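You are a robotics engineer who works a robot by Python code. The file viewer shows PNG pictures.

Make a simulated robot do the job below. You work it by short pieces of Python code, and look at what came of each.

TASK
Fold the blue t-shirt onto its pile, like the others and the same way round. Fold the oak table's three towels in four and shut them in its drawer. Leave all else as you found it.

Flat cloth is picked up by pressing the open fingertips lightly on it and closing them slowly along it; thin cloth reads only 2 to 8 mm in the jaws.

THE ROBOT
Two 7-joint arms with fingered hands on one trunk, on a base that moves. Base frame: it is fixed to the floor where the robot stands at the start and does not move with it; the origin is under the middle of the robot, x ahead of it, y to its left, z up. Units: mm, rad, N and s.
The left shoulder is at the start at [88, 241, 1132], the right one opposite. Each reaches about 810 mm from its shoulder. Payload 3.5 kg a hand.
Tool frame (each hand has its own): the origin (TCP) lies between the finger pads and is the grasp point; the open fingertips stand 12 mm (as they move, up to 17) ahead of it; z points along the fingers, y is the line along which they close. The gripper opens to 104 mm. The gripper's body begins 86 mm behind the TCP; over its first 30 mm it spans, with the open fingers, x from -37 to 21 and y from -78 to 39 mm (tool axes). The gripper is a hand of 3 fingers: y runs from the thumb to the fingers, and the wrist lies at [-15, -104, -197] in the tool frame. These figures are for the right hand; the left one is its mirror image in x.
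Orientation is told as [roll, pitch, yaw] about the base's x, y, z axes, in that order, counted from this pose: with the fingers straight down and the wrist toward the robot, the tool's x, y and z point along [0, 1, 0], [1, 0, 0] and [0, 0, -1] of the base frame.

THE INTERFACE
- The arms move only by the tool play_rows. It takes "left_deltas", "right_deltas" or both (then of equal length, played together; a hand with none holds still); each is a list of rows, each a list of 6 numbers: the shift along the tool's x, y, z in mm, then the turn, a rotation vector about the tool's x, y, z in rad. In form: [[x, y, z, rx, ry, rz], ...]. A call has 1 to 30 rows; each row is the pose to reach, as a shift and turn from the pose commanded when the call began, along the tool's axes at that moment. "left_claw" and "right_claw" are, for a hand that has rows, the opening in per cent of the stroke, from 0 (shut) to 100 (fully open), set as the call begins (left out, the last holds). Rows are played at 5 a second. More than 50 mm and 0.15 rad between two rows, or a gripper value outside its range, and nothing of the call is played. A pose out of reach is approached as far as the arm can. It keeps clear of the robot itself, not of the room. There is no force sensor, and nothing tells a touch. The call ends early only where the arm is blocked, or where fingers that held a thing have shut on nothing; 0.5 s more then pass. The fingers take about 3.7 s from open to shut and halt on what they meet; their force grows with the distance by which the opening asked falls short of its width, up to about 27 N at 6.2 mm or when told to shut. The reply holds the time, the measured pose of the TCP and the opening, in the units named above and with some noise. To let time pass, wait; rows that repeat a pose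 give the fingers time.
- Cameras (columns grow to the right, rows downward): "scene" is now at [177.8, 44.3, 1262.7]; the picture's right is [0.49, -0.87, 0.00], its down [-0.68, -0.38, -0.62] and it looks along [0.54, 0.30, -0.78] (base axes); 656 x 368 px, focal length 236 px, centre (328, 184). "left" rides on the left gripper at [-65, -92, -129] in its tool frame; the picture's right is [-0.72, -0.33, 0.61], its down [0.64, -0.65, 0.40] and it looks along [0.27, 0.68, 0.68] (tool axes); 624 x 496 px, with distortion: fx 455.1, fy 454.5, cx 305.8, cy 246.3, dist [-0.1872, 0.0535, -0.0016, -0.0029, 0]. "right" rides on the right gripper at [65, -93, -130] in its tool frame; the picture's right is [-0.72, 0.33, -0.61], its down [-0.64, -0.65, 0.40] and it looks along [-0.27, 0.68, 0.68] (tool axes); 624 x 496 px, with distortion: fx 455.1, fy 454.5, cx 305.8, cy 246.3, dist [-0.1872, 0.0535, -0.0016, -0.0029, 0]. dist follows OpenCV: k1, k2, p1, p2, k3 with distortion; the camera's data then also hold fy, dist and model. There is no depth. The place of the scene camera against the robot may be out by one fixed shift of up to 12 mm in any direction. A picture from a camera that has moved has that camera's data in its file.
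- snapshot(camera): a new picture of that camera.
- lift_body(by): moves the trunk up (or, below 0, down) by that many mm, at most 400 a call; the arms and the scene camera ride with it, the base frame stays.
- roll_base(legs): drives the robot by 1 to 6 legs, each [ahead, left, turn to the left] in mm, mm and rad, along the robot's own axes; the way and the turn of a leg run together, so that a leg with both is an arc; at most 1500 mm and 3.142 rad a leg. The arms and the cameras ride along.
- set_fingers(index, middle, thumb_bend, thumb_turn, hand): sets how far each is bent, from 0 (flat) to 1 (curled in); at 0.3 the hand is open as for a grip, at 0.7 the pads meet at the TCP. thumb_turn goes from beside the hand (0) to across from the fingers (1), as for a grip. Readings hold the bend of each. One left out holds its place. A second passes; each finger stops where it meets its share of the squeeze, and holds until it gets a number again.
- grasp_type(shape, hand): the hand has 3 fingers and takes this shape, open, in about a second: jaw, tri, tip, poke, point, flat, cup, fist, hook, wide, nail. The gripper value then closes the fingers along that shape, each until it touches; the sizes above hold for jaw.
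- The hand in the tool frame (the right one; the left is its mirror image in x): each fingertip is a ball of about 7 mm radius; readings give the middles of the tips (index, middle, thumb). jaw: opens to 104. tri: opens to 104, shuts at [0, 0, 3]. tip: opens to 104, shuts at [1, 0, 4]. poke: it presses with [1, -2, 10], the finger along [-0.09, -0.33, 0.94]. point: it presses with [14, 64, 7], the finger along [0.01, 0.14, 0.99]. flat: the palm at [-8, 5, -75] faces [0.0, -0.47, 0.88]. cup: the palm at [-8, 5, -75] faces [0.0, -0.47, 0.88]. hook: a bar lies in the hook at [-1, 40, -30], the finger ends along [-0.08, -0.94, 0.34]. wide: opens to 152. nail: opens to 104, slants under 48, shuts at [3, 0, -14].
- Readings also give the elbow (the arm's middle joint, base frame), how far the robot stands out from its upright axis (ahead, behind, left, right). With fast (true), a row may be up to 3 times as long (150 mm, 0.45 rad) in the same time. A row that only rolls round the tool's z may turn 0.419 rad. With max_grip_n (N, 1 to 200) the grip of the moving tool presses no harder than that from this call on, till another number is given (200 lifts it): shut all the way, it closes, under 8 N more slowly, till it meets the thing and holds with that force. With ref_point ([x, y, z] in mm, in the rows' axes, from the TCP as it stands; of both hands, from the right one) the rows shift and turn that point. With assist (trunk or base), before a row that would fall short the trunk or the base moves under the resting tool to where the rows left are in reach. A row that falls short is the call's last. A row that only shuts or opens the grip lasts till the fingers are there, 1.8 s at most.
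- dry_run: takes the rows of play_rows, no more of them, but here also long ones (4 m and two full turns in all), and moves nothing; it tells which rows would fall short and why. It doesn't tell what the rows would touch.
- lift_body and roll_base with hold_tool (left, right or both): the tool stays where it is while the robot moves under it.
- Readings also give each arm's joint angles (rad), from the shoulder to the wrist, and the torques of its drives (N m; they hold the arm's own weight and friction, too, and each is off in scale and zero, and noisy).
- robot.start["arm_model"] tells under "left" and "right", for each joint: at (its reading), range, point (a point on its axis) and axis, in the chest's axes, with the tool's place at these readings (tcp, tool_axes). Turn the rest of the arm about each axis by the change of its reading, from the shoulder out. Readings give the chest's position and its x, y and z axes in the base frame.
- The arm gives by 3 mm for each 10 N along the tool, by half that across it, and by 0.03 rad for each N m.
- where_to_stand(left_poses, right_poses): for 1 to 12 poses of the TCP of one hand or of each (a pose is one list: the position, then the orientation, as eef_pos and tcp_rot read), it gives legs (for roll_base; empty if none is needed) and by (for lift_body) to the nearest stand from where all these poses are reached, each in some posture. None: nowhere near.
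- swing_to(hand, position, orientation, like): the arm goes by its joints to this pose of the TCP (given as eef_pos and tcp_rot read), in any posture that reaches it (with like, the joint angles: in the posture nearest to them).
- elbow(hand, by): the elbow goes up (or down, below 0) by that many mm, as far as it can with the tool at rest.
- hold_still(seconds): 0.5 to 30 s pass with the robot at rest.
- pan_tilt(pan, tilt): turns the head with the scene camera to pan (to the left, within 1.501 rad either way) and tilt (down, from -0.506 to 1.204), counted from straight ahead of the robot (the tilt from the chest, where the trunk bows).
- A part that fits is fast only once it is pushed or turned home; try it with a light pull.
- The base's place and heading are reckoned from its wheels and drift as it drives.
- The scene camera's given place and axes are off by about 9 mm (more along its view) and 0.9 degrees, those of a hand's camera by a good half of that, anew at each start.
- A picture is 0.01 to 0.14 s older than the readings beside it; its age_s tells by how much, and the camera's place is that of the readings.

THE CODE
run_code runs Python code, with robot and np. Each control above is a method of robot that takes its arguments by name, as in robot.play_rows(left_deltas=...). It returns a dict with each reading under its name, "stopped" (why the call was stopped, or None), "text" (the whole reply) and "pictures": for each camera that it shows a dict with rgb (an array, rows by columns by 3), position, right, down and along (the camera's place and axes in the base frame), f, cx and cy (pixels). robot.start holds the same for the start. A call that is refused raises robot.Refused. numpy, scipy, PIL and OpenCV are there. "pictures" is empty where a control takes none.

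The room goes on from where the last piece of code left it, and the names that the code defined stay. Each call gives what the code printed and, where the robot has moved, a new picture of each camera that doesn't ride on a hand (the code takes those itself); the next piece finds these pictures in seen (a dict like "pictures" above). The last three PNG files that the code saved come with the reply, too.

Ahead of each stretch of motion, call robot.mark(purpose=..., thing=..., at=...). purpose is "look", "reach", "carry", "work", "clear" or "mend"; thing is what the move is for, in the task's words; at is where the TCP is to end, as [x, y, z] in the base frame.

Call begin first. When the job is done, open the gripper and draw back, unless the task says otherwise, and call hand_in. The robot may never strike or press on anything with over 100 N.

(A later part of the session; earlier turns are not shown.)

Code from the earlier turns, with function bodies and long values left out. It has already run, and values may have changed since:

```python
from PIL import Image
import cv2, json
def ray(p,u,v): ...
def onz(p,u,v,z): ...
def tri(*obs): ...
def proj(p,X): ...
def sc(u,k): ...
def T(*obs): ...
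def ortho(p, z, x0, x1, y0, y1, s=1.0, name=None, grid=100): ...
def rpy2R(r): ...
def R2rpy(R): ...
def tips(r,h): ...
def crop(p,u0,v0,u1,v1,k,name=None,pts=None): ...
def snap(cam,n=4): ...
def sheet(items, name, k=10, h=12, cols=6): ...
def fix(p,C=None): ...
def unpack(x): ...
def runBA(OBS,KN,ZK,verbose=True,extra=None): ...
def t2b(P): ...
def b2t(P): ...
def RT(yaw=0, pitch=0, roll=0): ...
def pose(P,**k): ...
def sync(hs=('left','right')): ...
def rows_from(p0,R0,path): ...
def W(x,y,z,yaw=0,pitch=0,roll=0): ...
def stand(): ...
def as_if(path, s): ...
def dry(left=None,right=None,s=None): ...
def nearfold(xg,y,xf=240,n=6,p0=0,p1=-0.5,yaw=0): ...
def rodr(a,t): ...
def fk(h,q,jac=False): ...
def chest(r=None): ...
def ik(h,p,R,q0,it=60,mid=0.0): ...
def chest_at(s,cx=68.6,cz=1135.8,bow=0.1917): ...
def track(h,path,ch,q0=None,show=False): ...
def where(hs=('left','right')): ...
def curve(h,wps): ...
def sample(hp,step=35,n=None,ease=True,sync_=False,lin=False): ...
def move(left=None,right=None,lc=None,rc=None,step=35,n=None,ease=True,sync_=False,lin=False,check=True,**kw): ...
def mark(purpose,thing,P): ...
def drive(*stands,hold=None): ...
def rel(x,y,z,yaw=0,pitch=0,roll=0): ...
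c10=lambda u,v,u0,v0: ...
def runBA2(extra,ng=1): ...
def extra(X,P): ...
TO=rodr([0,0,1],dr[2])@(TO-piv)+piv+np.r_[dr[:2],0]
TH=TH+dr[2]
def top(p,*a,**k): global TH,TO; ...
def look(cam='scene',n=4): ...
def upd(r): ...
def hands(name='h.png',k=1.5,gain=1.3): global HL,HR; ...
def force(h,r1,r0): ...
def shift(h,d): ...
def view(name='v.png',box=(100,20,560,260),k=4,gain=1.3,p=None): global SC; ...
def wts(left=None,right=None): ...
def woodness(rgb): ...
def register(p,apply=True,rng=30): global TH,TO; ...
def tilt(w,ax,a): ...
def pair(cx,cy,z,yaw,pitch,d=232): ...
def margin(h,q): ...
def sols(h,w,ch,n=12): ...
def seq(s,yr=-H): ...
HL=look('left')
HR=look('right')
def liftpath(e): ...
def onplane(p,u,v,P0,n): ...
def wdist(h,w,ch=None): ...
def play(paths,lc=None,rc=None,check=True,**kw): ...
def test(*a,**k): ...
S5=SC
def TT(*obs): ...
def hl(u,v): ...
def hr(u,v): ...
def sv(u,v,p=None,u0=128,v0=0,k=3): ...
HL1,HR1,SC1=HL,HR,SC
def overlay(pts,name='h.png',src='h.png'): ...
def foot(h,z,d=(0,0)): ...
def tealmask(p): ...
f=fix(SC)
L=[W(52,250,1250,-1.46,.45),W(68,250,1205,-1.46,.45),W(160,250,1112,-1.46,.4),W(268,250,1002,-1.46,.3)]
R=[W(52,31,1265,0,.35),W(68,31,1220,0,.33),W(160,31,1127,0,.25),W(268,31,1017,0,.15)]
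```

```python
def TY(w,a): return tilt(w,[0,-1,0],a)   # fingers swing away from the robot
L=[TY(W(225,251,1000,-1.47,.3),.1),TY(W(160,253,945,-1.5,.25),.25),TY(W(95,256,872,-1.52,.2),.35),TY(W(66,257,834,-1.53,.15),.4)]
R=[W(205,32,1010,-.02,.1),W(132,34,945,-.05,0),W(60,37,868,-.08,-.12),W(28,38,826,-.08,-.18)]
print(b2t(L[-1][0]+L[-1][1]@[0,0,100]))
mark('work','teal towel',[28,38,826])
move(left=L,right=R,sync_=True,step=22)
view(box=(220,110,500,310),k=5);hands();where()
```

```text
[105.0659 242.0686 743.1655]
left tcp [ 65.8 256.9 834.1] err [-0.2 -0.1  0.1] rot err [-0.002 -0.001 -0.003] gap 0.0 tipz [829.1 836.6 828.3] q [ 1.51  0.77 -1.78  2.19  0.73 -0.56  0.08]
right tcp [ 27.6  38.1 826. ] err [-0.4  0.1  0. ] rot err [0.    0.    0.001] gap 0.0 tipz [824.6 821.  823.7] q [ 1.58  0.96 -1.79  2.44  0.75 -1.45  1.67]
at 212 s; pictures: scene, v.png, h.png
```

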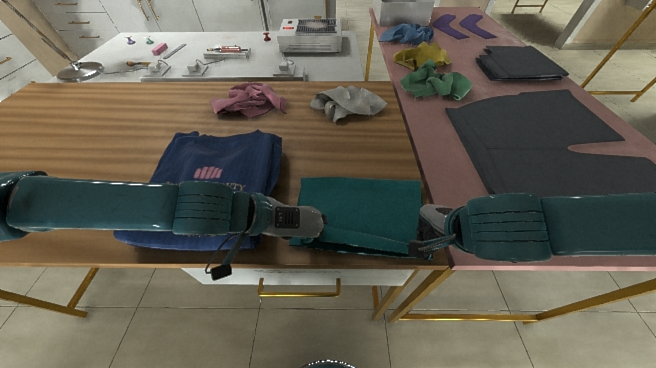

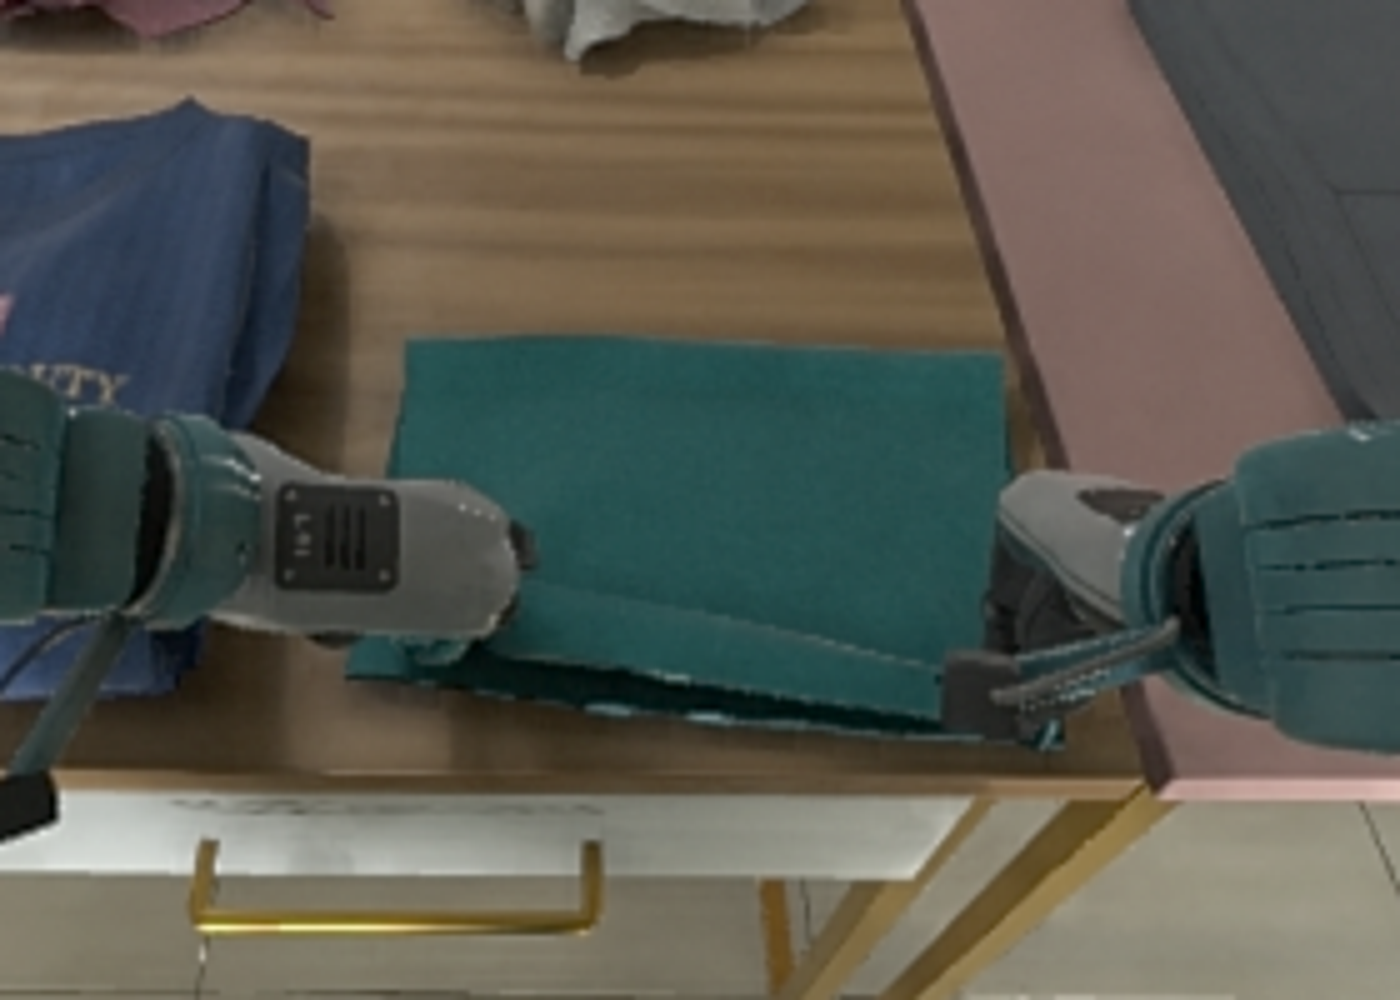

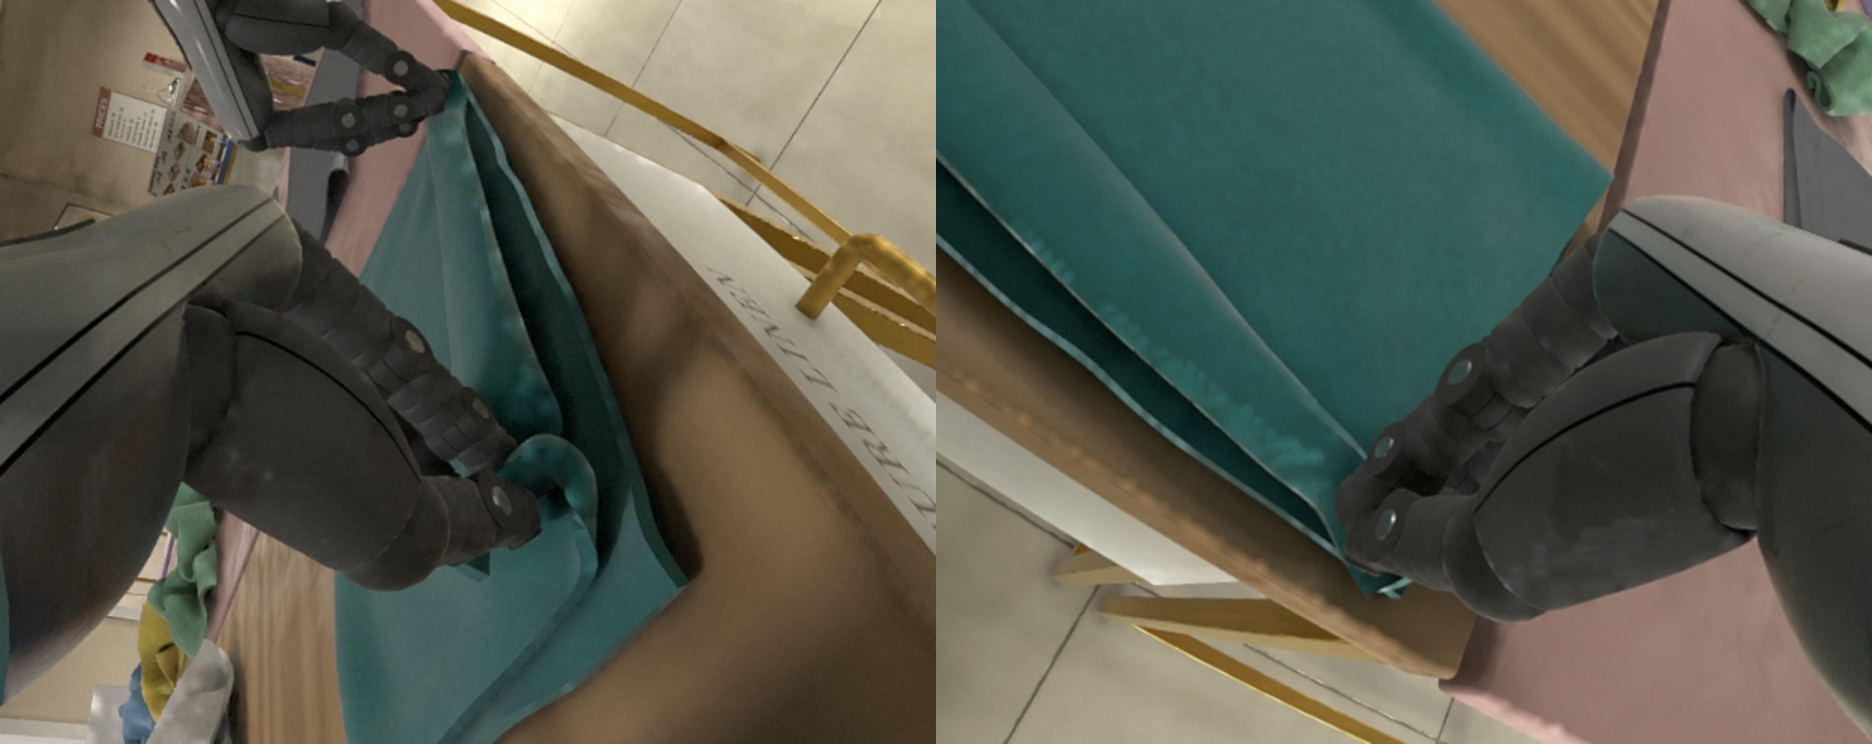

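```python
f=fix(SC)
for n,(u,v,z) in dict(foldL=(406,340,818),foldM=(700,338,818),foldR=(1003,353,818),flapL=(540,582,822),flapM=(750,622,818),flapR=(938,668,820),loopL=(540,660,815),loopM=(750,692,813),botL=(346,678,804),botM=(750,720,804),botR=(1063,748,804)).items():
    print(n,b2t(onz(f,*sv(u,v,SC,220,110,5)[1:],z)).round())
print('foldR',TT(sv(1003,353,SC,220,110,5),hr(1612,176)))
top(HR,815,0,280,-20,260,3,'t.png',grid=20)
```

```text
foldL [220. 295. 818.]
foldM [221. 147. 818.]
foldR [211.  -3. 818.]
flapL [ 80. 226. 822.]
flapM [ 63. 138. 818.]
flapR [ 42.  64. 820.]
loopL [ 47. 226. 815.]
loopM [ 34. 140. 813.]
botL [ 44. 308. 804.]
botM [ 26. 140. 804.]
botR [ 15.  15. 804.]
foldR (array([208.6,  -1.8, 820.7]), [0.2, 0.2])
at 212 s; pictures: t.png
```

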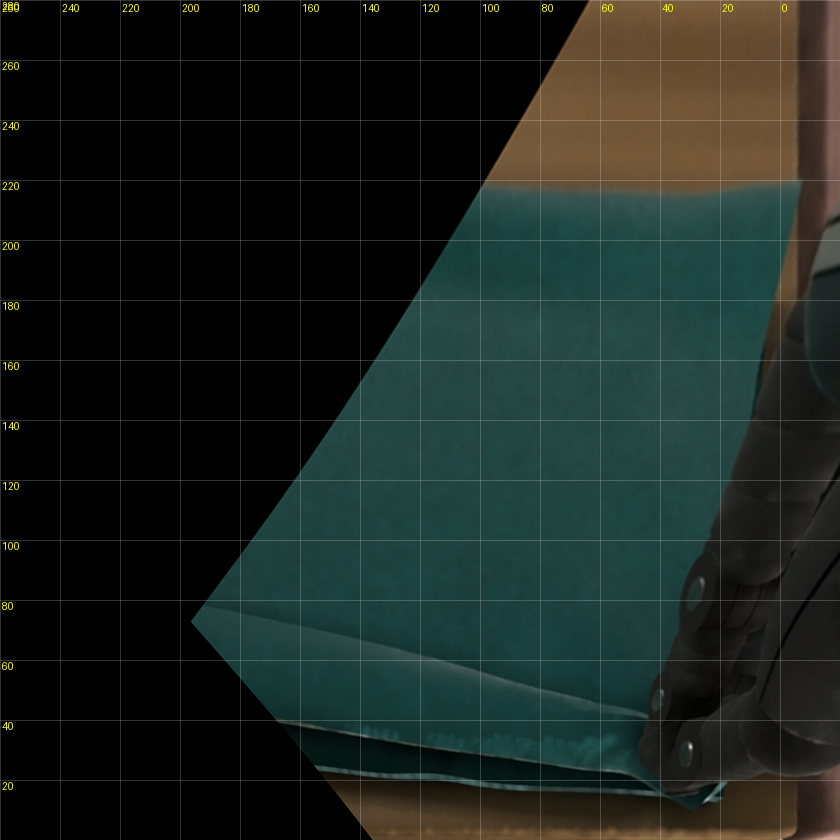

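```python
mark('mend','teal towel',[28,39,822])
L=[TY(W(160,253,932,-1.5,.25),.3),TY(W(238,249,1005,-1.47,.3),.15),TY(W(280,248,987,-1.47,.3),.1)]
R=[W(128,35,935,-.05,0),W(215,32,1030,-.02,.1),W(262,31,1020,0,.15)]
move(left=L,right=R,sync_=True,step=32)
L=[TY(W(245,248,985,-1.47,.3),.2),TY(W(160,250,900,-1.5,.25),.4),TY(W(100,252,843,-1.53,.2),.55),TY(W(76,253,826,-1.55,.2),.6)]
R=[W(226,31,1018,-.02,.1),W(130,34,921,-.05,0),W(55,37,846,-.08,-.12),W(27,38,822,-.08,-.18)]
move(left=L,right=R,sync_=True,step=24)
view(box=(220,110,500,310),k=5);hands();where()
```

```text
left tcp [ 76.8 253.6 826.6] err [0.8 0.6 0.6] rot err [-0.001  0.003 -0.001] gap 0.0 tipz [820.8 831.3 820.8] q [ 1.33  0.8  -1.69  2.21  0.41 -0.54  0.05]
right tcp [ 27.2  38.2 822.7] err [0.2 0.2 0.7] rot err [0.002 0.    0.   ] gap 0.0 tipz [819.9 817.  820.4] q [ 1.58  0.96 -1.8   2.44  0.74 -1.44  1.67]
at 219 s; pictures: scene, v.png, h.png
```

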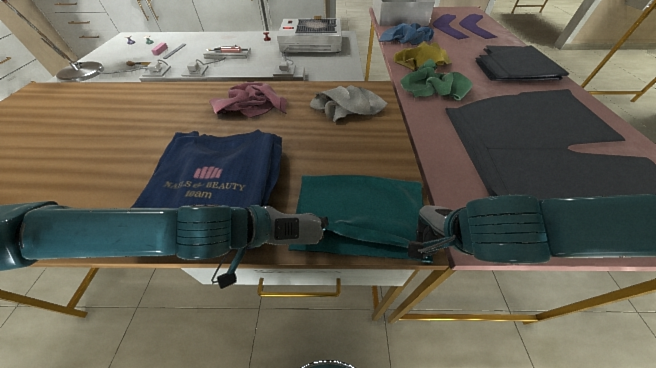

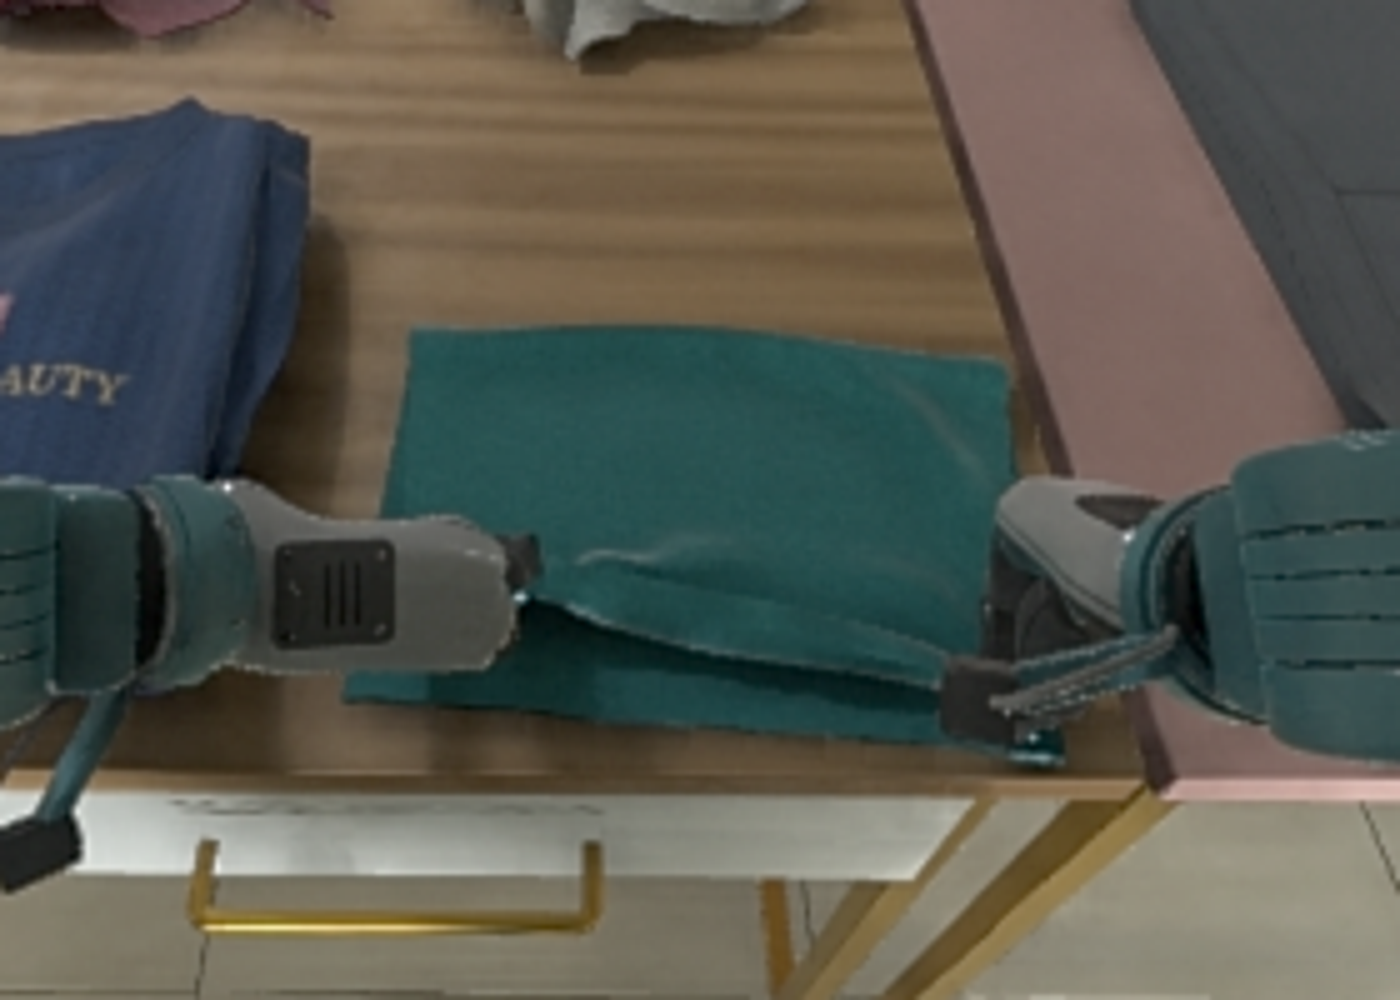

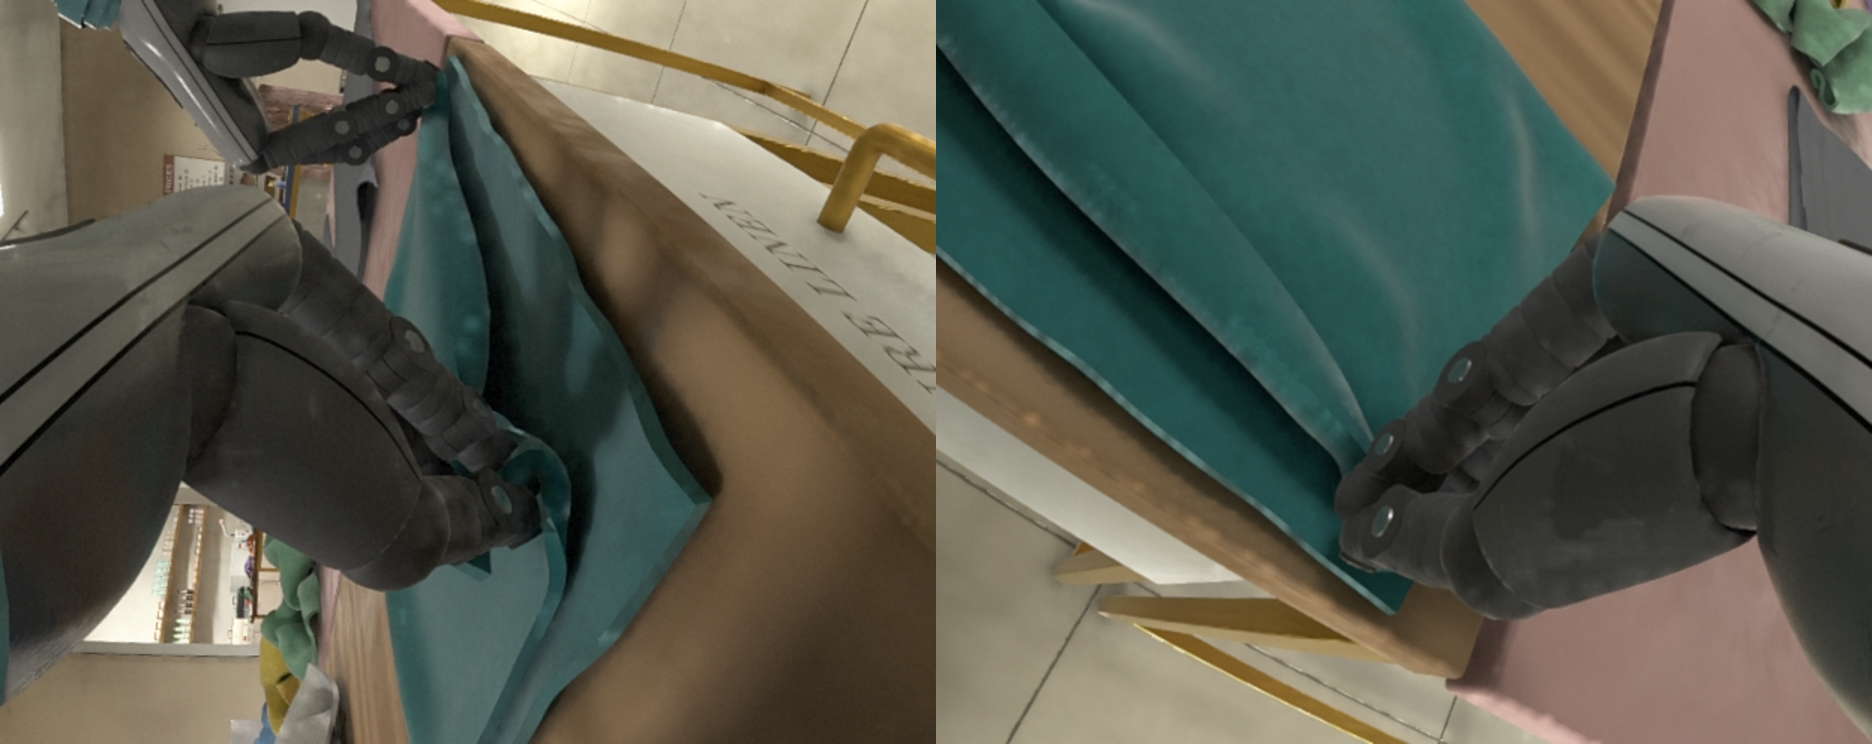

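```python
mark('clear','teal towel',[70,215,905])
L=[TY(W(76,253,826,-1.55,.2),.6),TY(W(75,253,827,-1.55,.2),.6),TY(W(73,253,829,-1.55,.2),.6),TY(W(70,253,833,-1.55,.2),.58),TY(W(64,252,848,-1.55,.2),.5),TY(W(58,246,872,-1.55,.18),.4),TY(W(56,230,895,-1.56,.15),.28),TY(W(56,205,908,-1.57,.12),.16)]
R=[W(27,38,822,-.08,-.18),W(26,38,823,-.08,-.18),W(24,38,825,-.08,-.18),W(22,38,830,-.08,-.2),W(22,37,848,-.04,-.22),W(34,35,876,.06,-.2),W(62,32,902,.18,-.16),W(100,30,915,.3,-.1)]
play({'left':L,'right':R},lc=45,rc=45)
view(box=(220,110,500,310),k=5);hands();where();top(SC,808,-20,280,-40,360,2.5,'t.png',grid=20)
```

```text
left tcp [ 56.4 205.5 908.1] err [0.4 0.5 0.1] rot err [ 0.     0.001 -0.004] gap 46.4 tipz [906.  909.1 901.5] q [ 1.8   0.56 -1.75  2.08  1.38 -0.65 -0.04]
right tcp [ 99.9  30.2 915.2] err [-0.1  0.2  0.2] rot err [ 0.001 -0.002  0.002] gap 46.4 tipz [907.9 908.3 915.1] q [ 1.82  1.05 -1.67  2.27  1.1  -1.21  1.02]
at 222 s; pictures: scene, v.png, h.png, t.png
```

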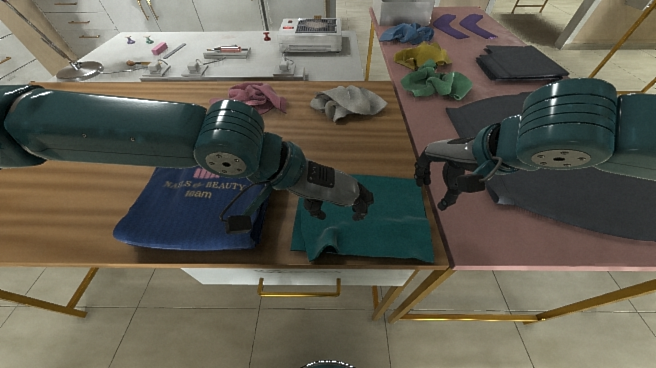

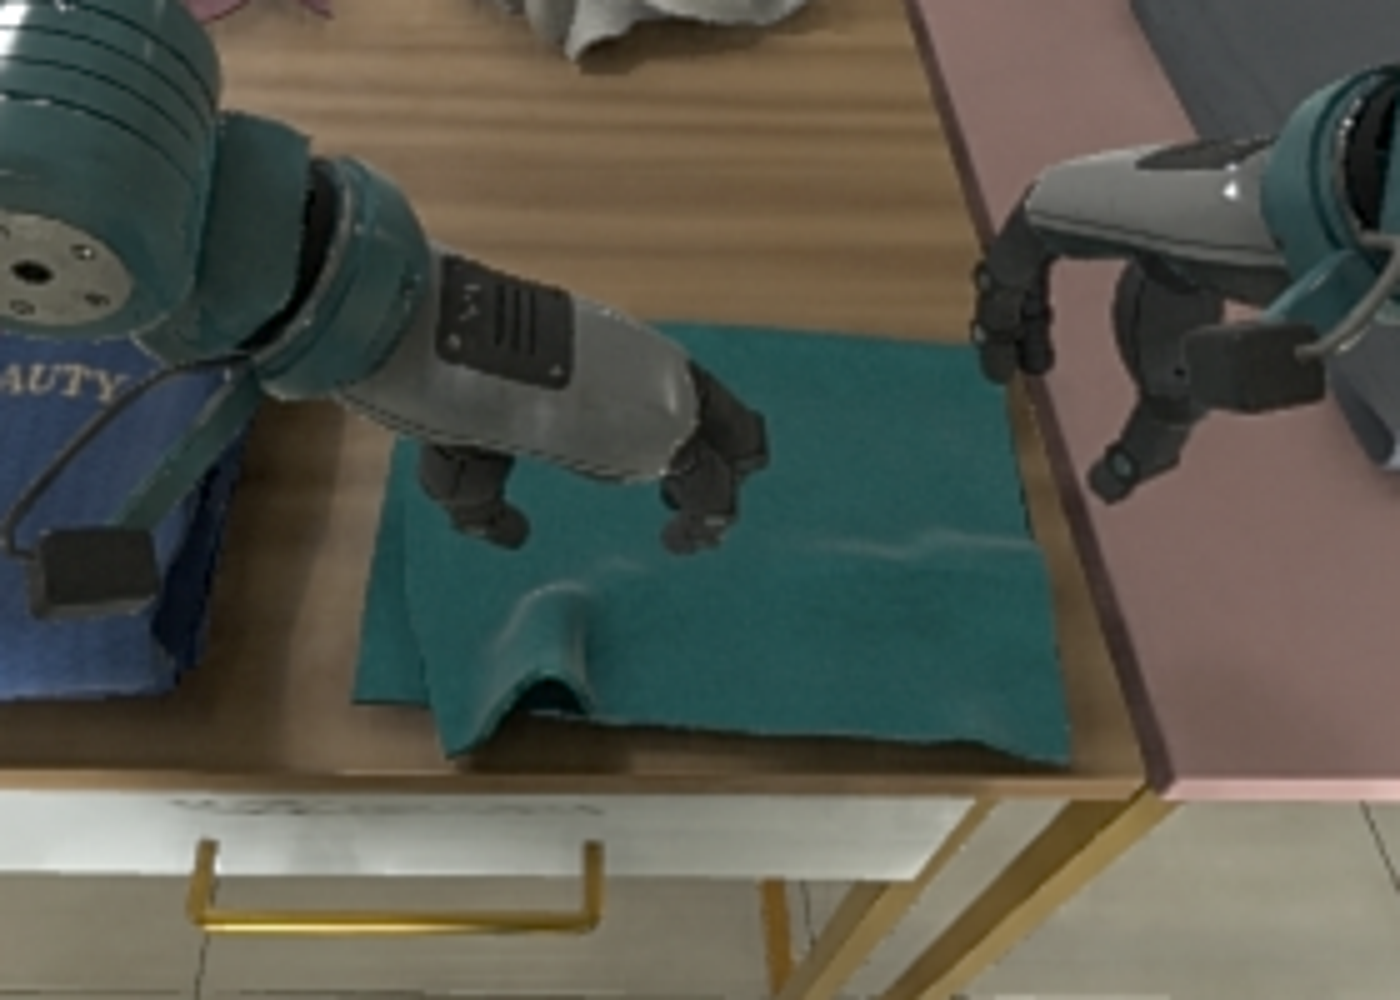

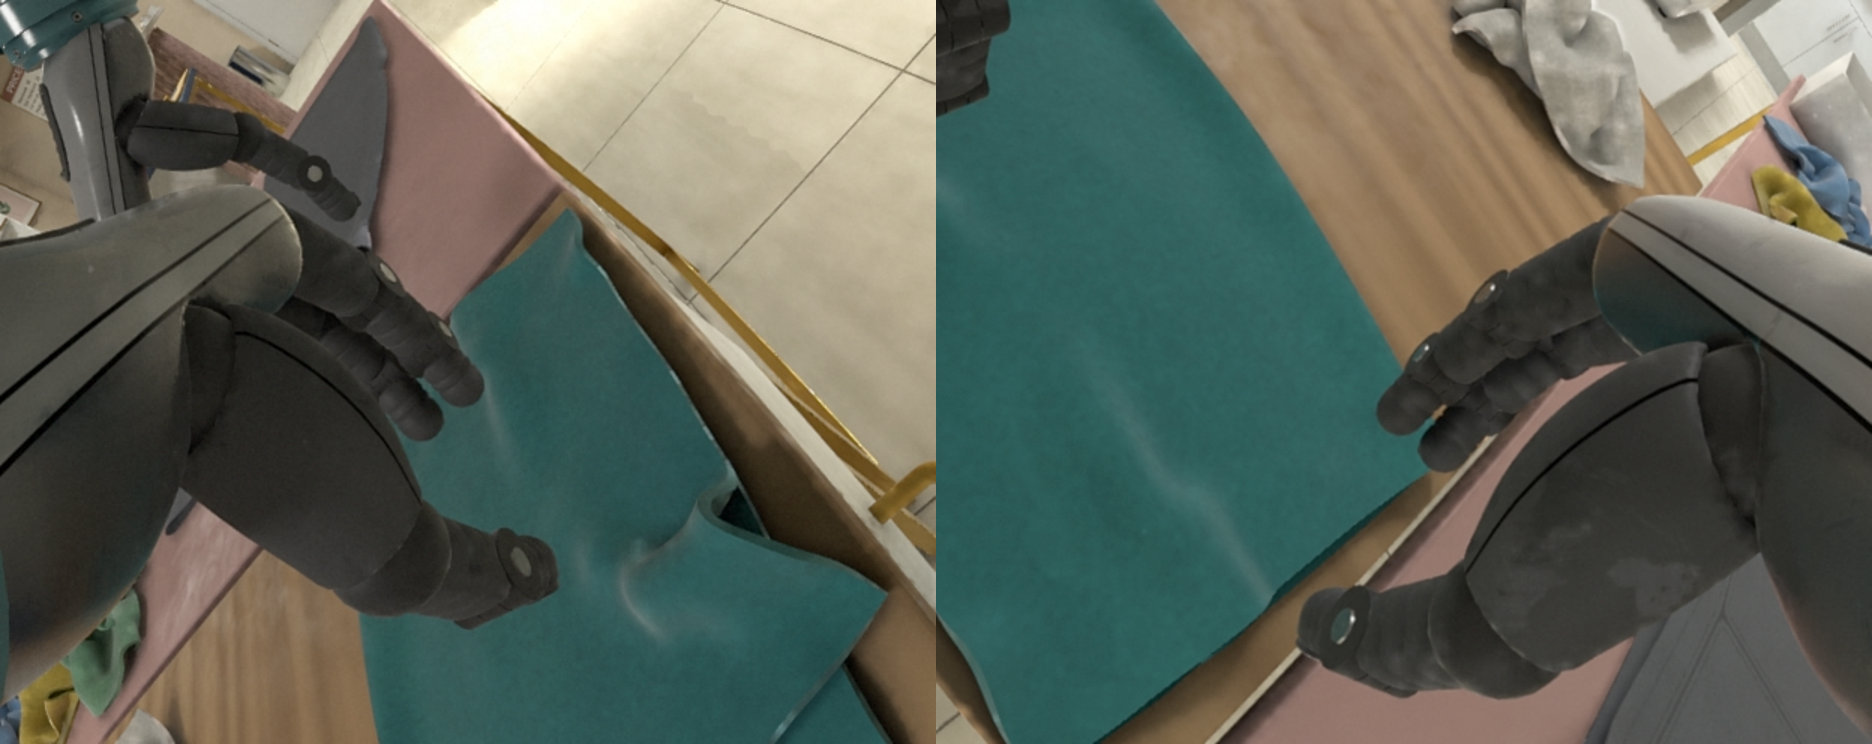

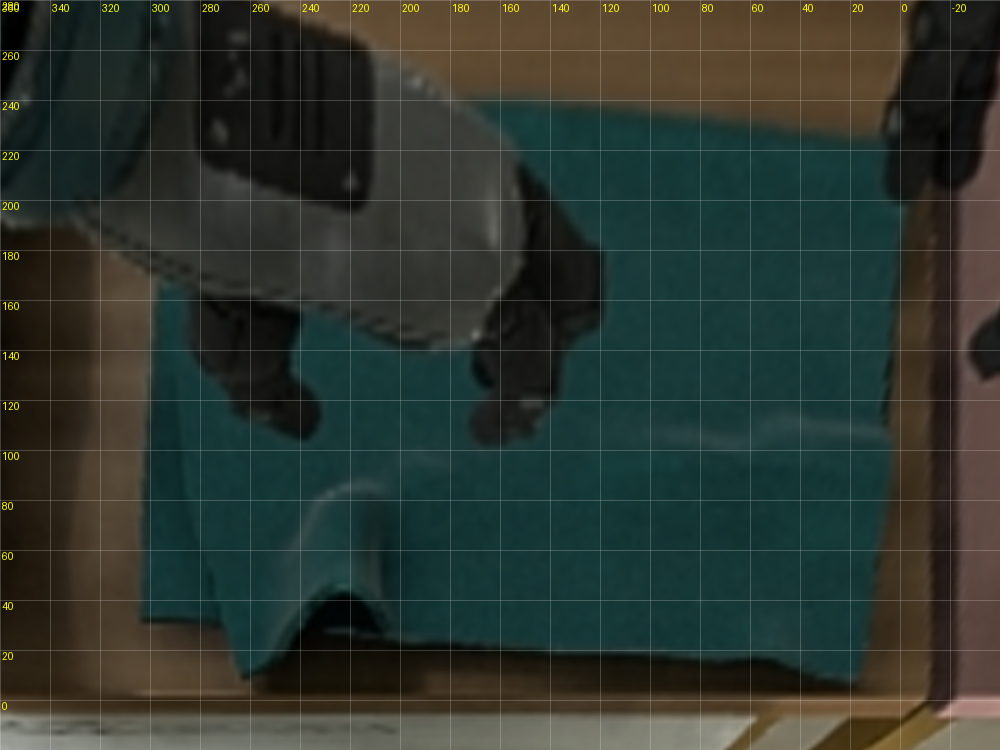

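```python
mark('mend','teal towel',[40,228,817])
move(left=[W(41,227,860,-1.68,.05),W(40,228,830,-1.7,.03),W(40,228,817.3,-1.7,.03)],right=[W(165,20,900,1.0,0),W(188,20,865,1.49,0.0)],rc=40,step=30)
where()
move(left=[W(44,254,817.3,-1.7,.03)],lc=95,n=10,ease=False)
where()
move(left=[W(44,254,840,-1.7,.03),W(42,225,885,-1.65,.03),W(40,120,895,-1.62,-.05)],lc=None,step=35)
view(box=(220,110,500,310),k=5);hands();top(SC,808,-20,280,-40,360,2.5,'t.png',grid=20)
```

```text
left tcp [ 40.7 228.2 818.3] err [0.7 0.2 1. ] rot err [ 0.    -0.     0.002] gap 46.8 tipz [814.6 814.7 814.4] q [ 1.63  0.52 -1.82  1.89  1.65 -0.68 -0.46]
right tcp [187.9  20.7 864.8] err [-0.1  0.7 -0.2] rot err [-0.003  0.003 -0.002] gap 42.1 tipz [861.4 860.8 861.7] q [ 1.58  0.82 -1.52  1.41  2.03 -1.1  -1.07]
left tcp [ 44.6 254.6 817.3] err [0.6 0.6 0. ] rot err [-0.002 -0.     0.004] gap 90.1 tipz [814.9 815.8 812.6] q [ 1.62  0.61 -1.8   1.91  1.69 -0.7  -0.55]
right tcp [188.   20.6 864.7] err [ 0.   0.6 -0.3] rot err [-0.002  0.003  0.   ] gap 42.1 tipz [861.3 860.6 861.6] q [ 1.58  0.82 -1.52  1.41  2.03 -1.1  -1.07]
at 230 s; pictures: scene, v.png, h.png, t.png
```

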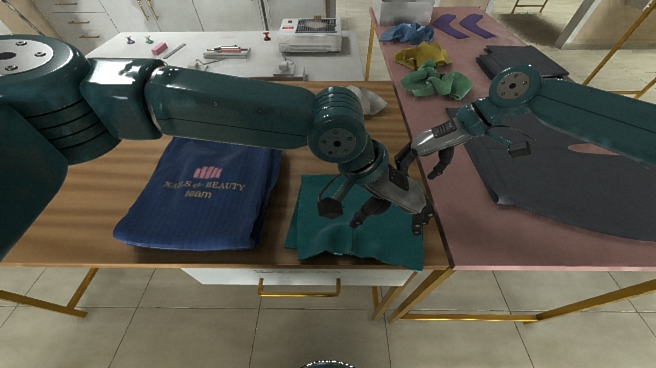

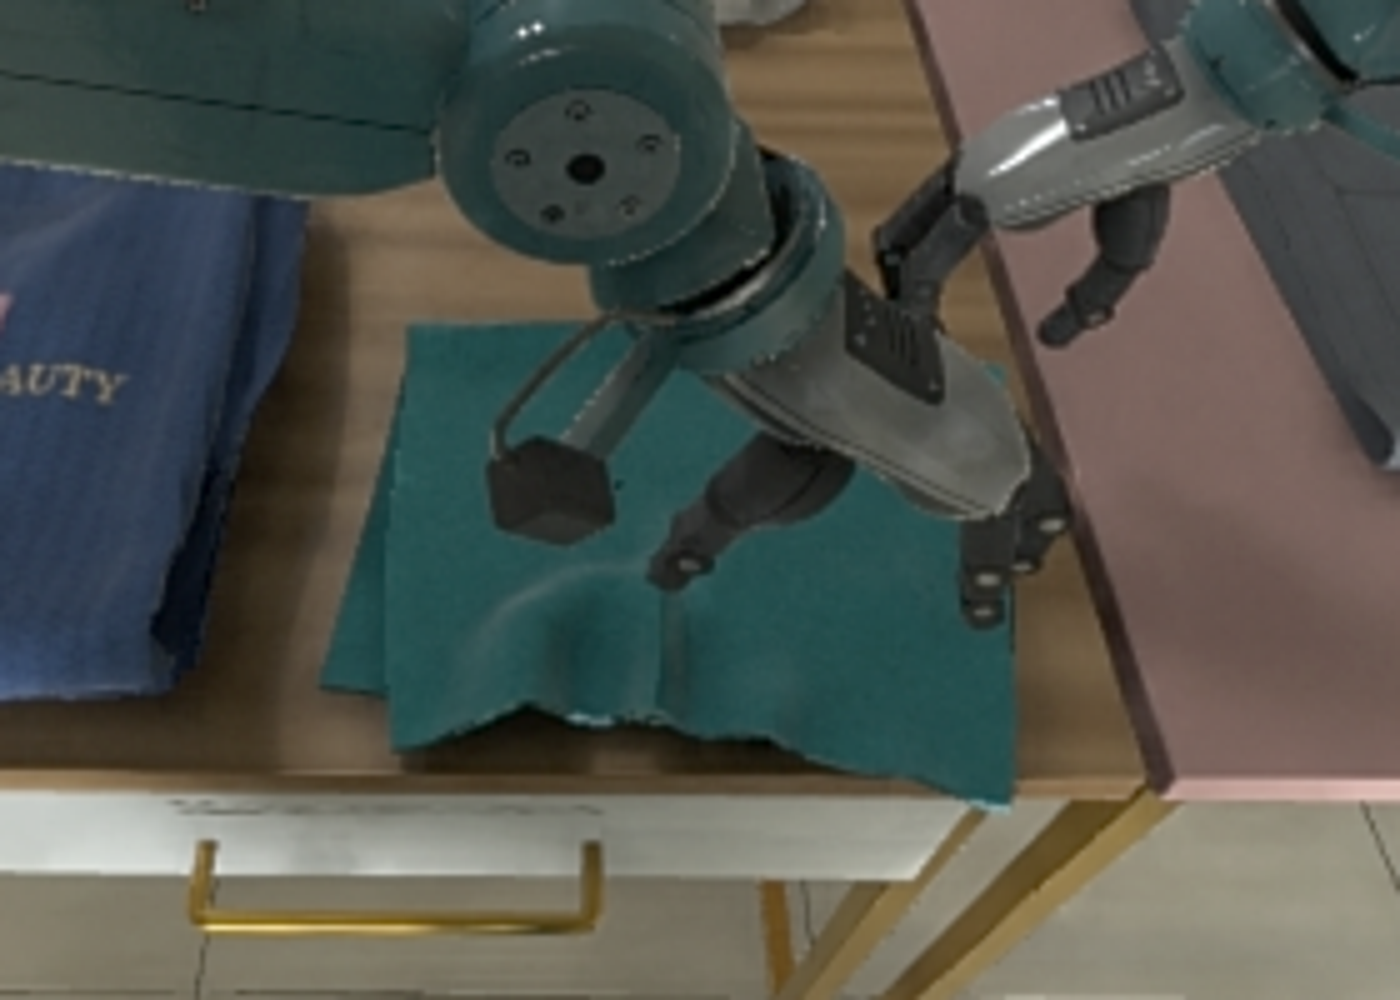

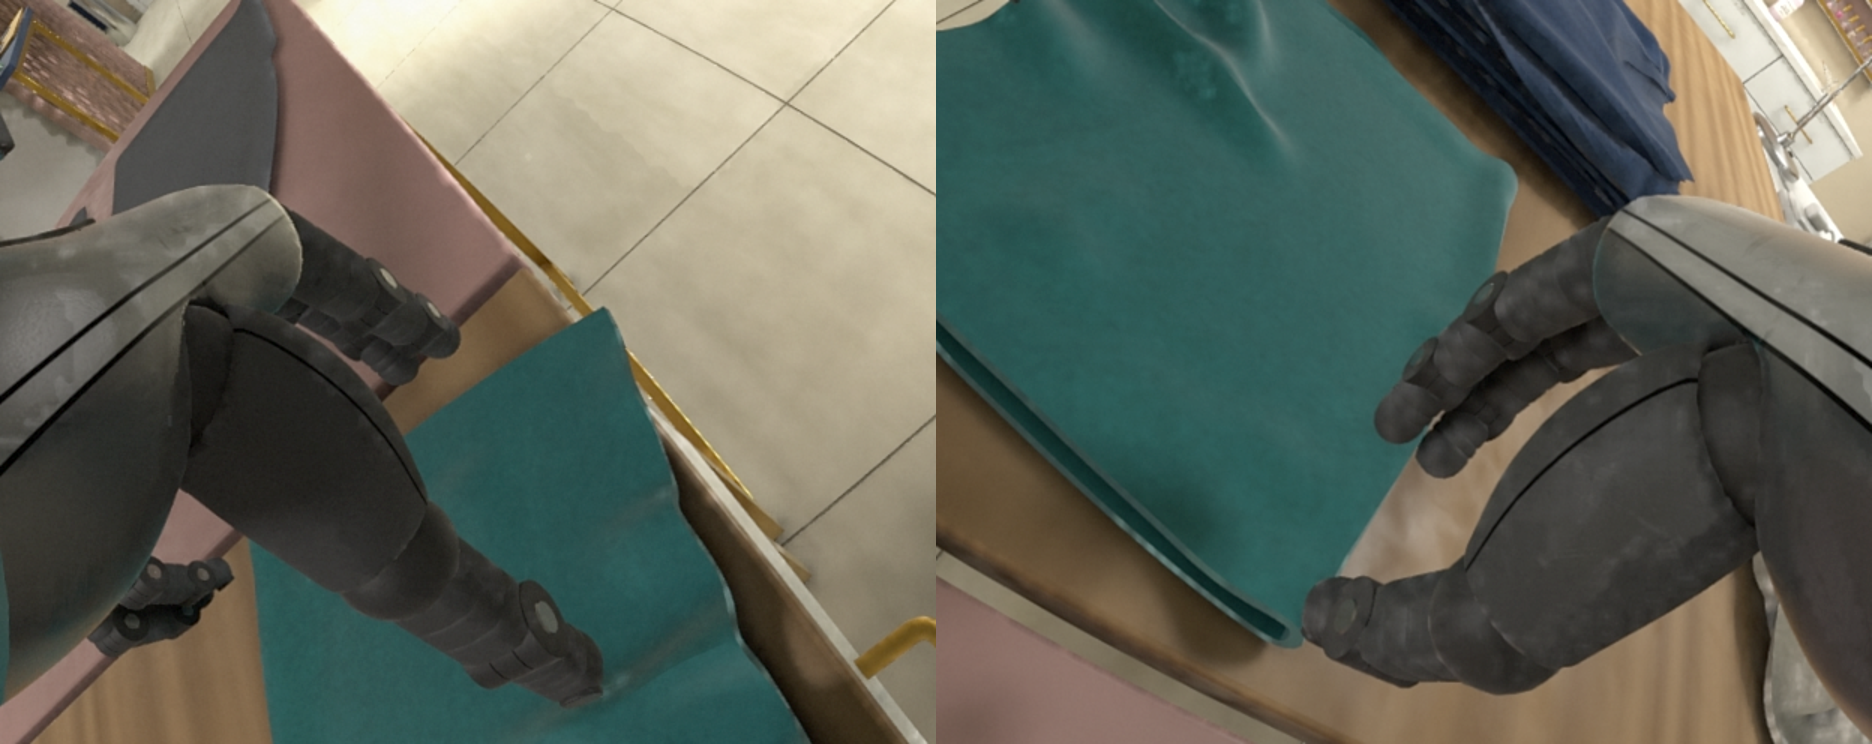

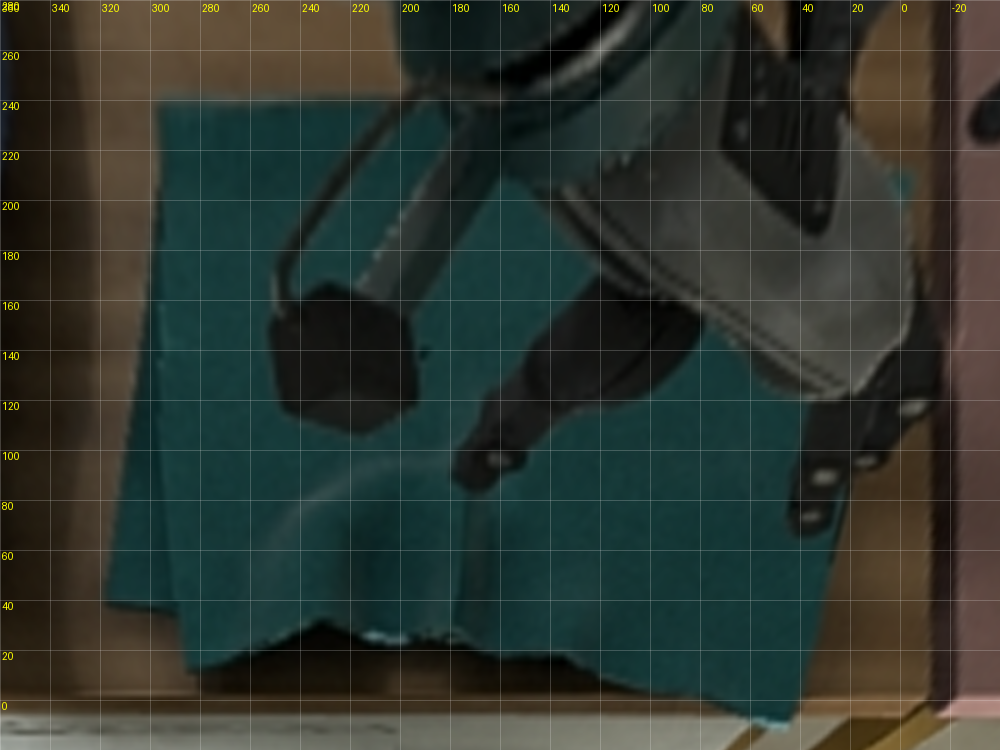

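```python
def tile(items,name='c.png',W_=620,Hh=520,gain=1.2):
    cols=min(3,len(items));rows=int(np.ceil(len(items)/3));I=Image.new('RGB',(cols*W_,rows*Hh));info=[]
    for i,(p,ctr,rad) in enumerate(items):
        global TH,TO
        f=fix(p);c=t2b(np.array(ctr,float));uv=proj(f,c[None])[0];d=np.linalg.norm(c-f['position']);k=W_/(2*rad*f['f']/d)
        u0,v0=uv[0]-W_/2/k,uv[1]-Hh/2/k
        M=np.array([[k,0,-u0*k],[0,k,-v0*k]]);im=cv2.warpAffine((255*(p['rgb']/255.)**(1/gain)).astype(np.uint8),M,(W_,Hh),flags=cv2.INTER_CUBIC)
        I.paste(Image.fromarray(im),((i%3)*W_,(i//3)*Hh));info.append((p,u0,v0,k,(i%3)*W_,(i//3)*Hh))
    I.save(name);global TI;TI=(info,W_,Hh)
def tp(u,v):
    info,W_,Hh=TI;p,u0,v0,k,a,b=info[int(u//W_)+3*int(v//Hh)];return (p,u0+(u-a)/k,v0+(v-b)/k)
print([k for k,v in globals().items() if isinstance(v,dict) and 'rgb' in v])
g=(560,160,830)
tile([(HR1,g,160),(SC1,g,160),(S5,g,160),(SC,g,160),(HR,g,160),(HL1,g,160)])
```

```text
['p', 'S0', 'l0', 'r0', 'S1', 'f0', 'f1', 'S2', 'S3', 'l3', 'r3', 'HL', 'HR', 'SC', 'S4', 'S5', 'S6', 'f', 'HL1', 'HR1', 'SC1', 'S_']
at 230 s; pictures: c.png
```

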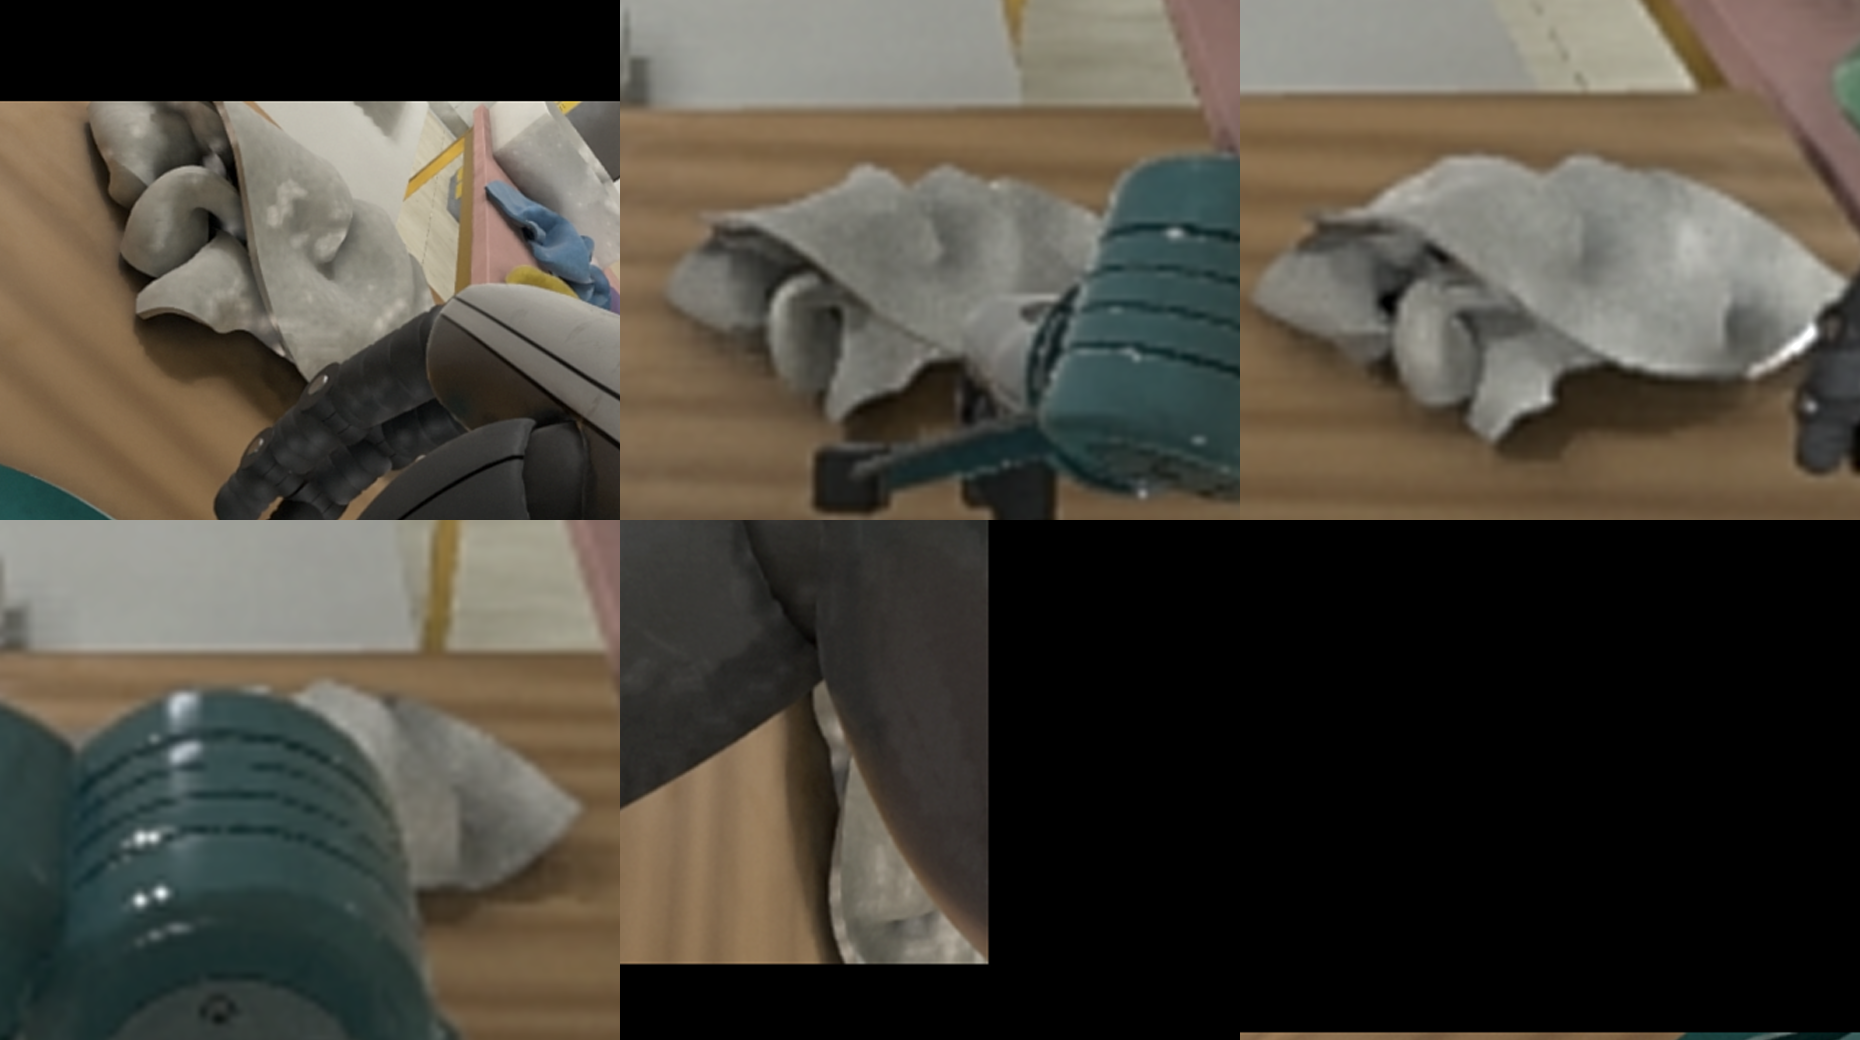

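```python
mark('reach','grey towel',[430,300,950])
move(left=[W(110,220,940,-.9,.15),W(240,310,950,0,.45)],right=[W(205,30,920,.9,.15),W(235,30,935,0,.45)],lc=45,rc=45,step=40)
drive((-178,232,0))
view(box=(250,60,450,190),k=7);register(SC);sync();hands();where()
```

```text
stand [-177.306  228.545   -0.002]
reg [-2.521  -2.792  -0.0022] {'far': (17, -0.0), 'right': (29, 0.1)}
left tcp [425.3 314.9 949.6] err [0. 0. 0.] rot err [0. 0. 0.] gap 46.4 tipz [958.2 959.1 933.2] q [ 1.73  0.53 -1.7   1.98  0.38 -1.42  1.63]
right tcp [420.4  34.9 934.4] err [0. 0. 0.] rot err [0. 0. 0.] gap 45.6 tipz [943.6 943.4 918.4] q [ 1.52  0.92 -1.52  2.12  0.29 -1.22  1.44]
at 236 s; pictures: scene, v.png, h.png
```

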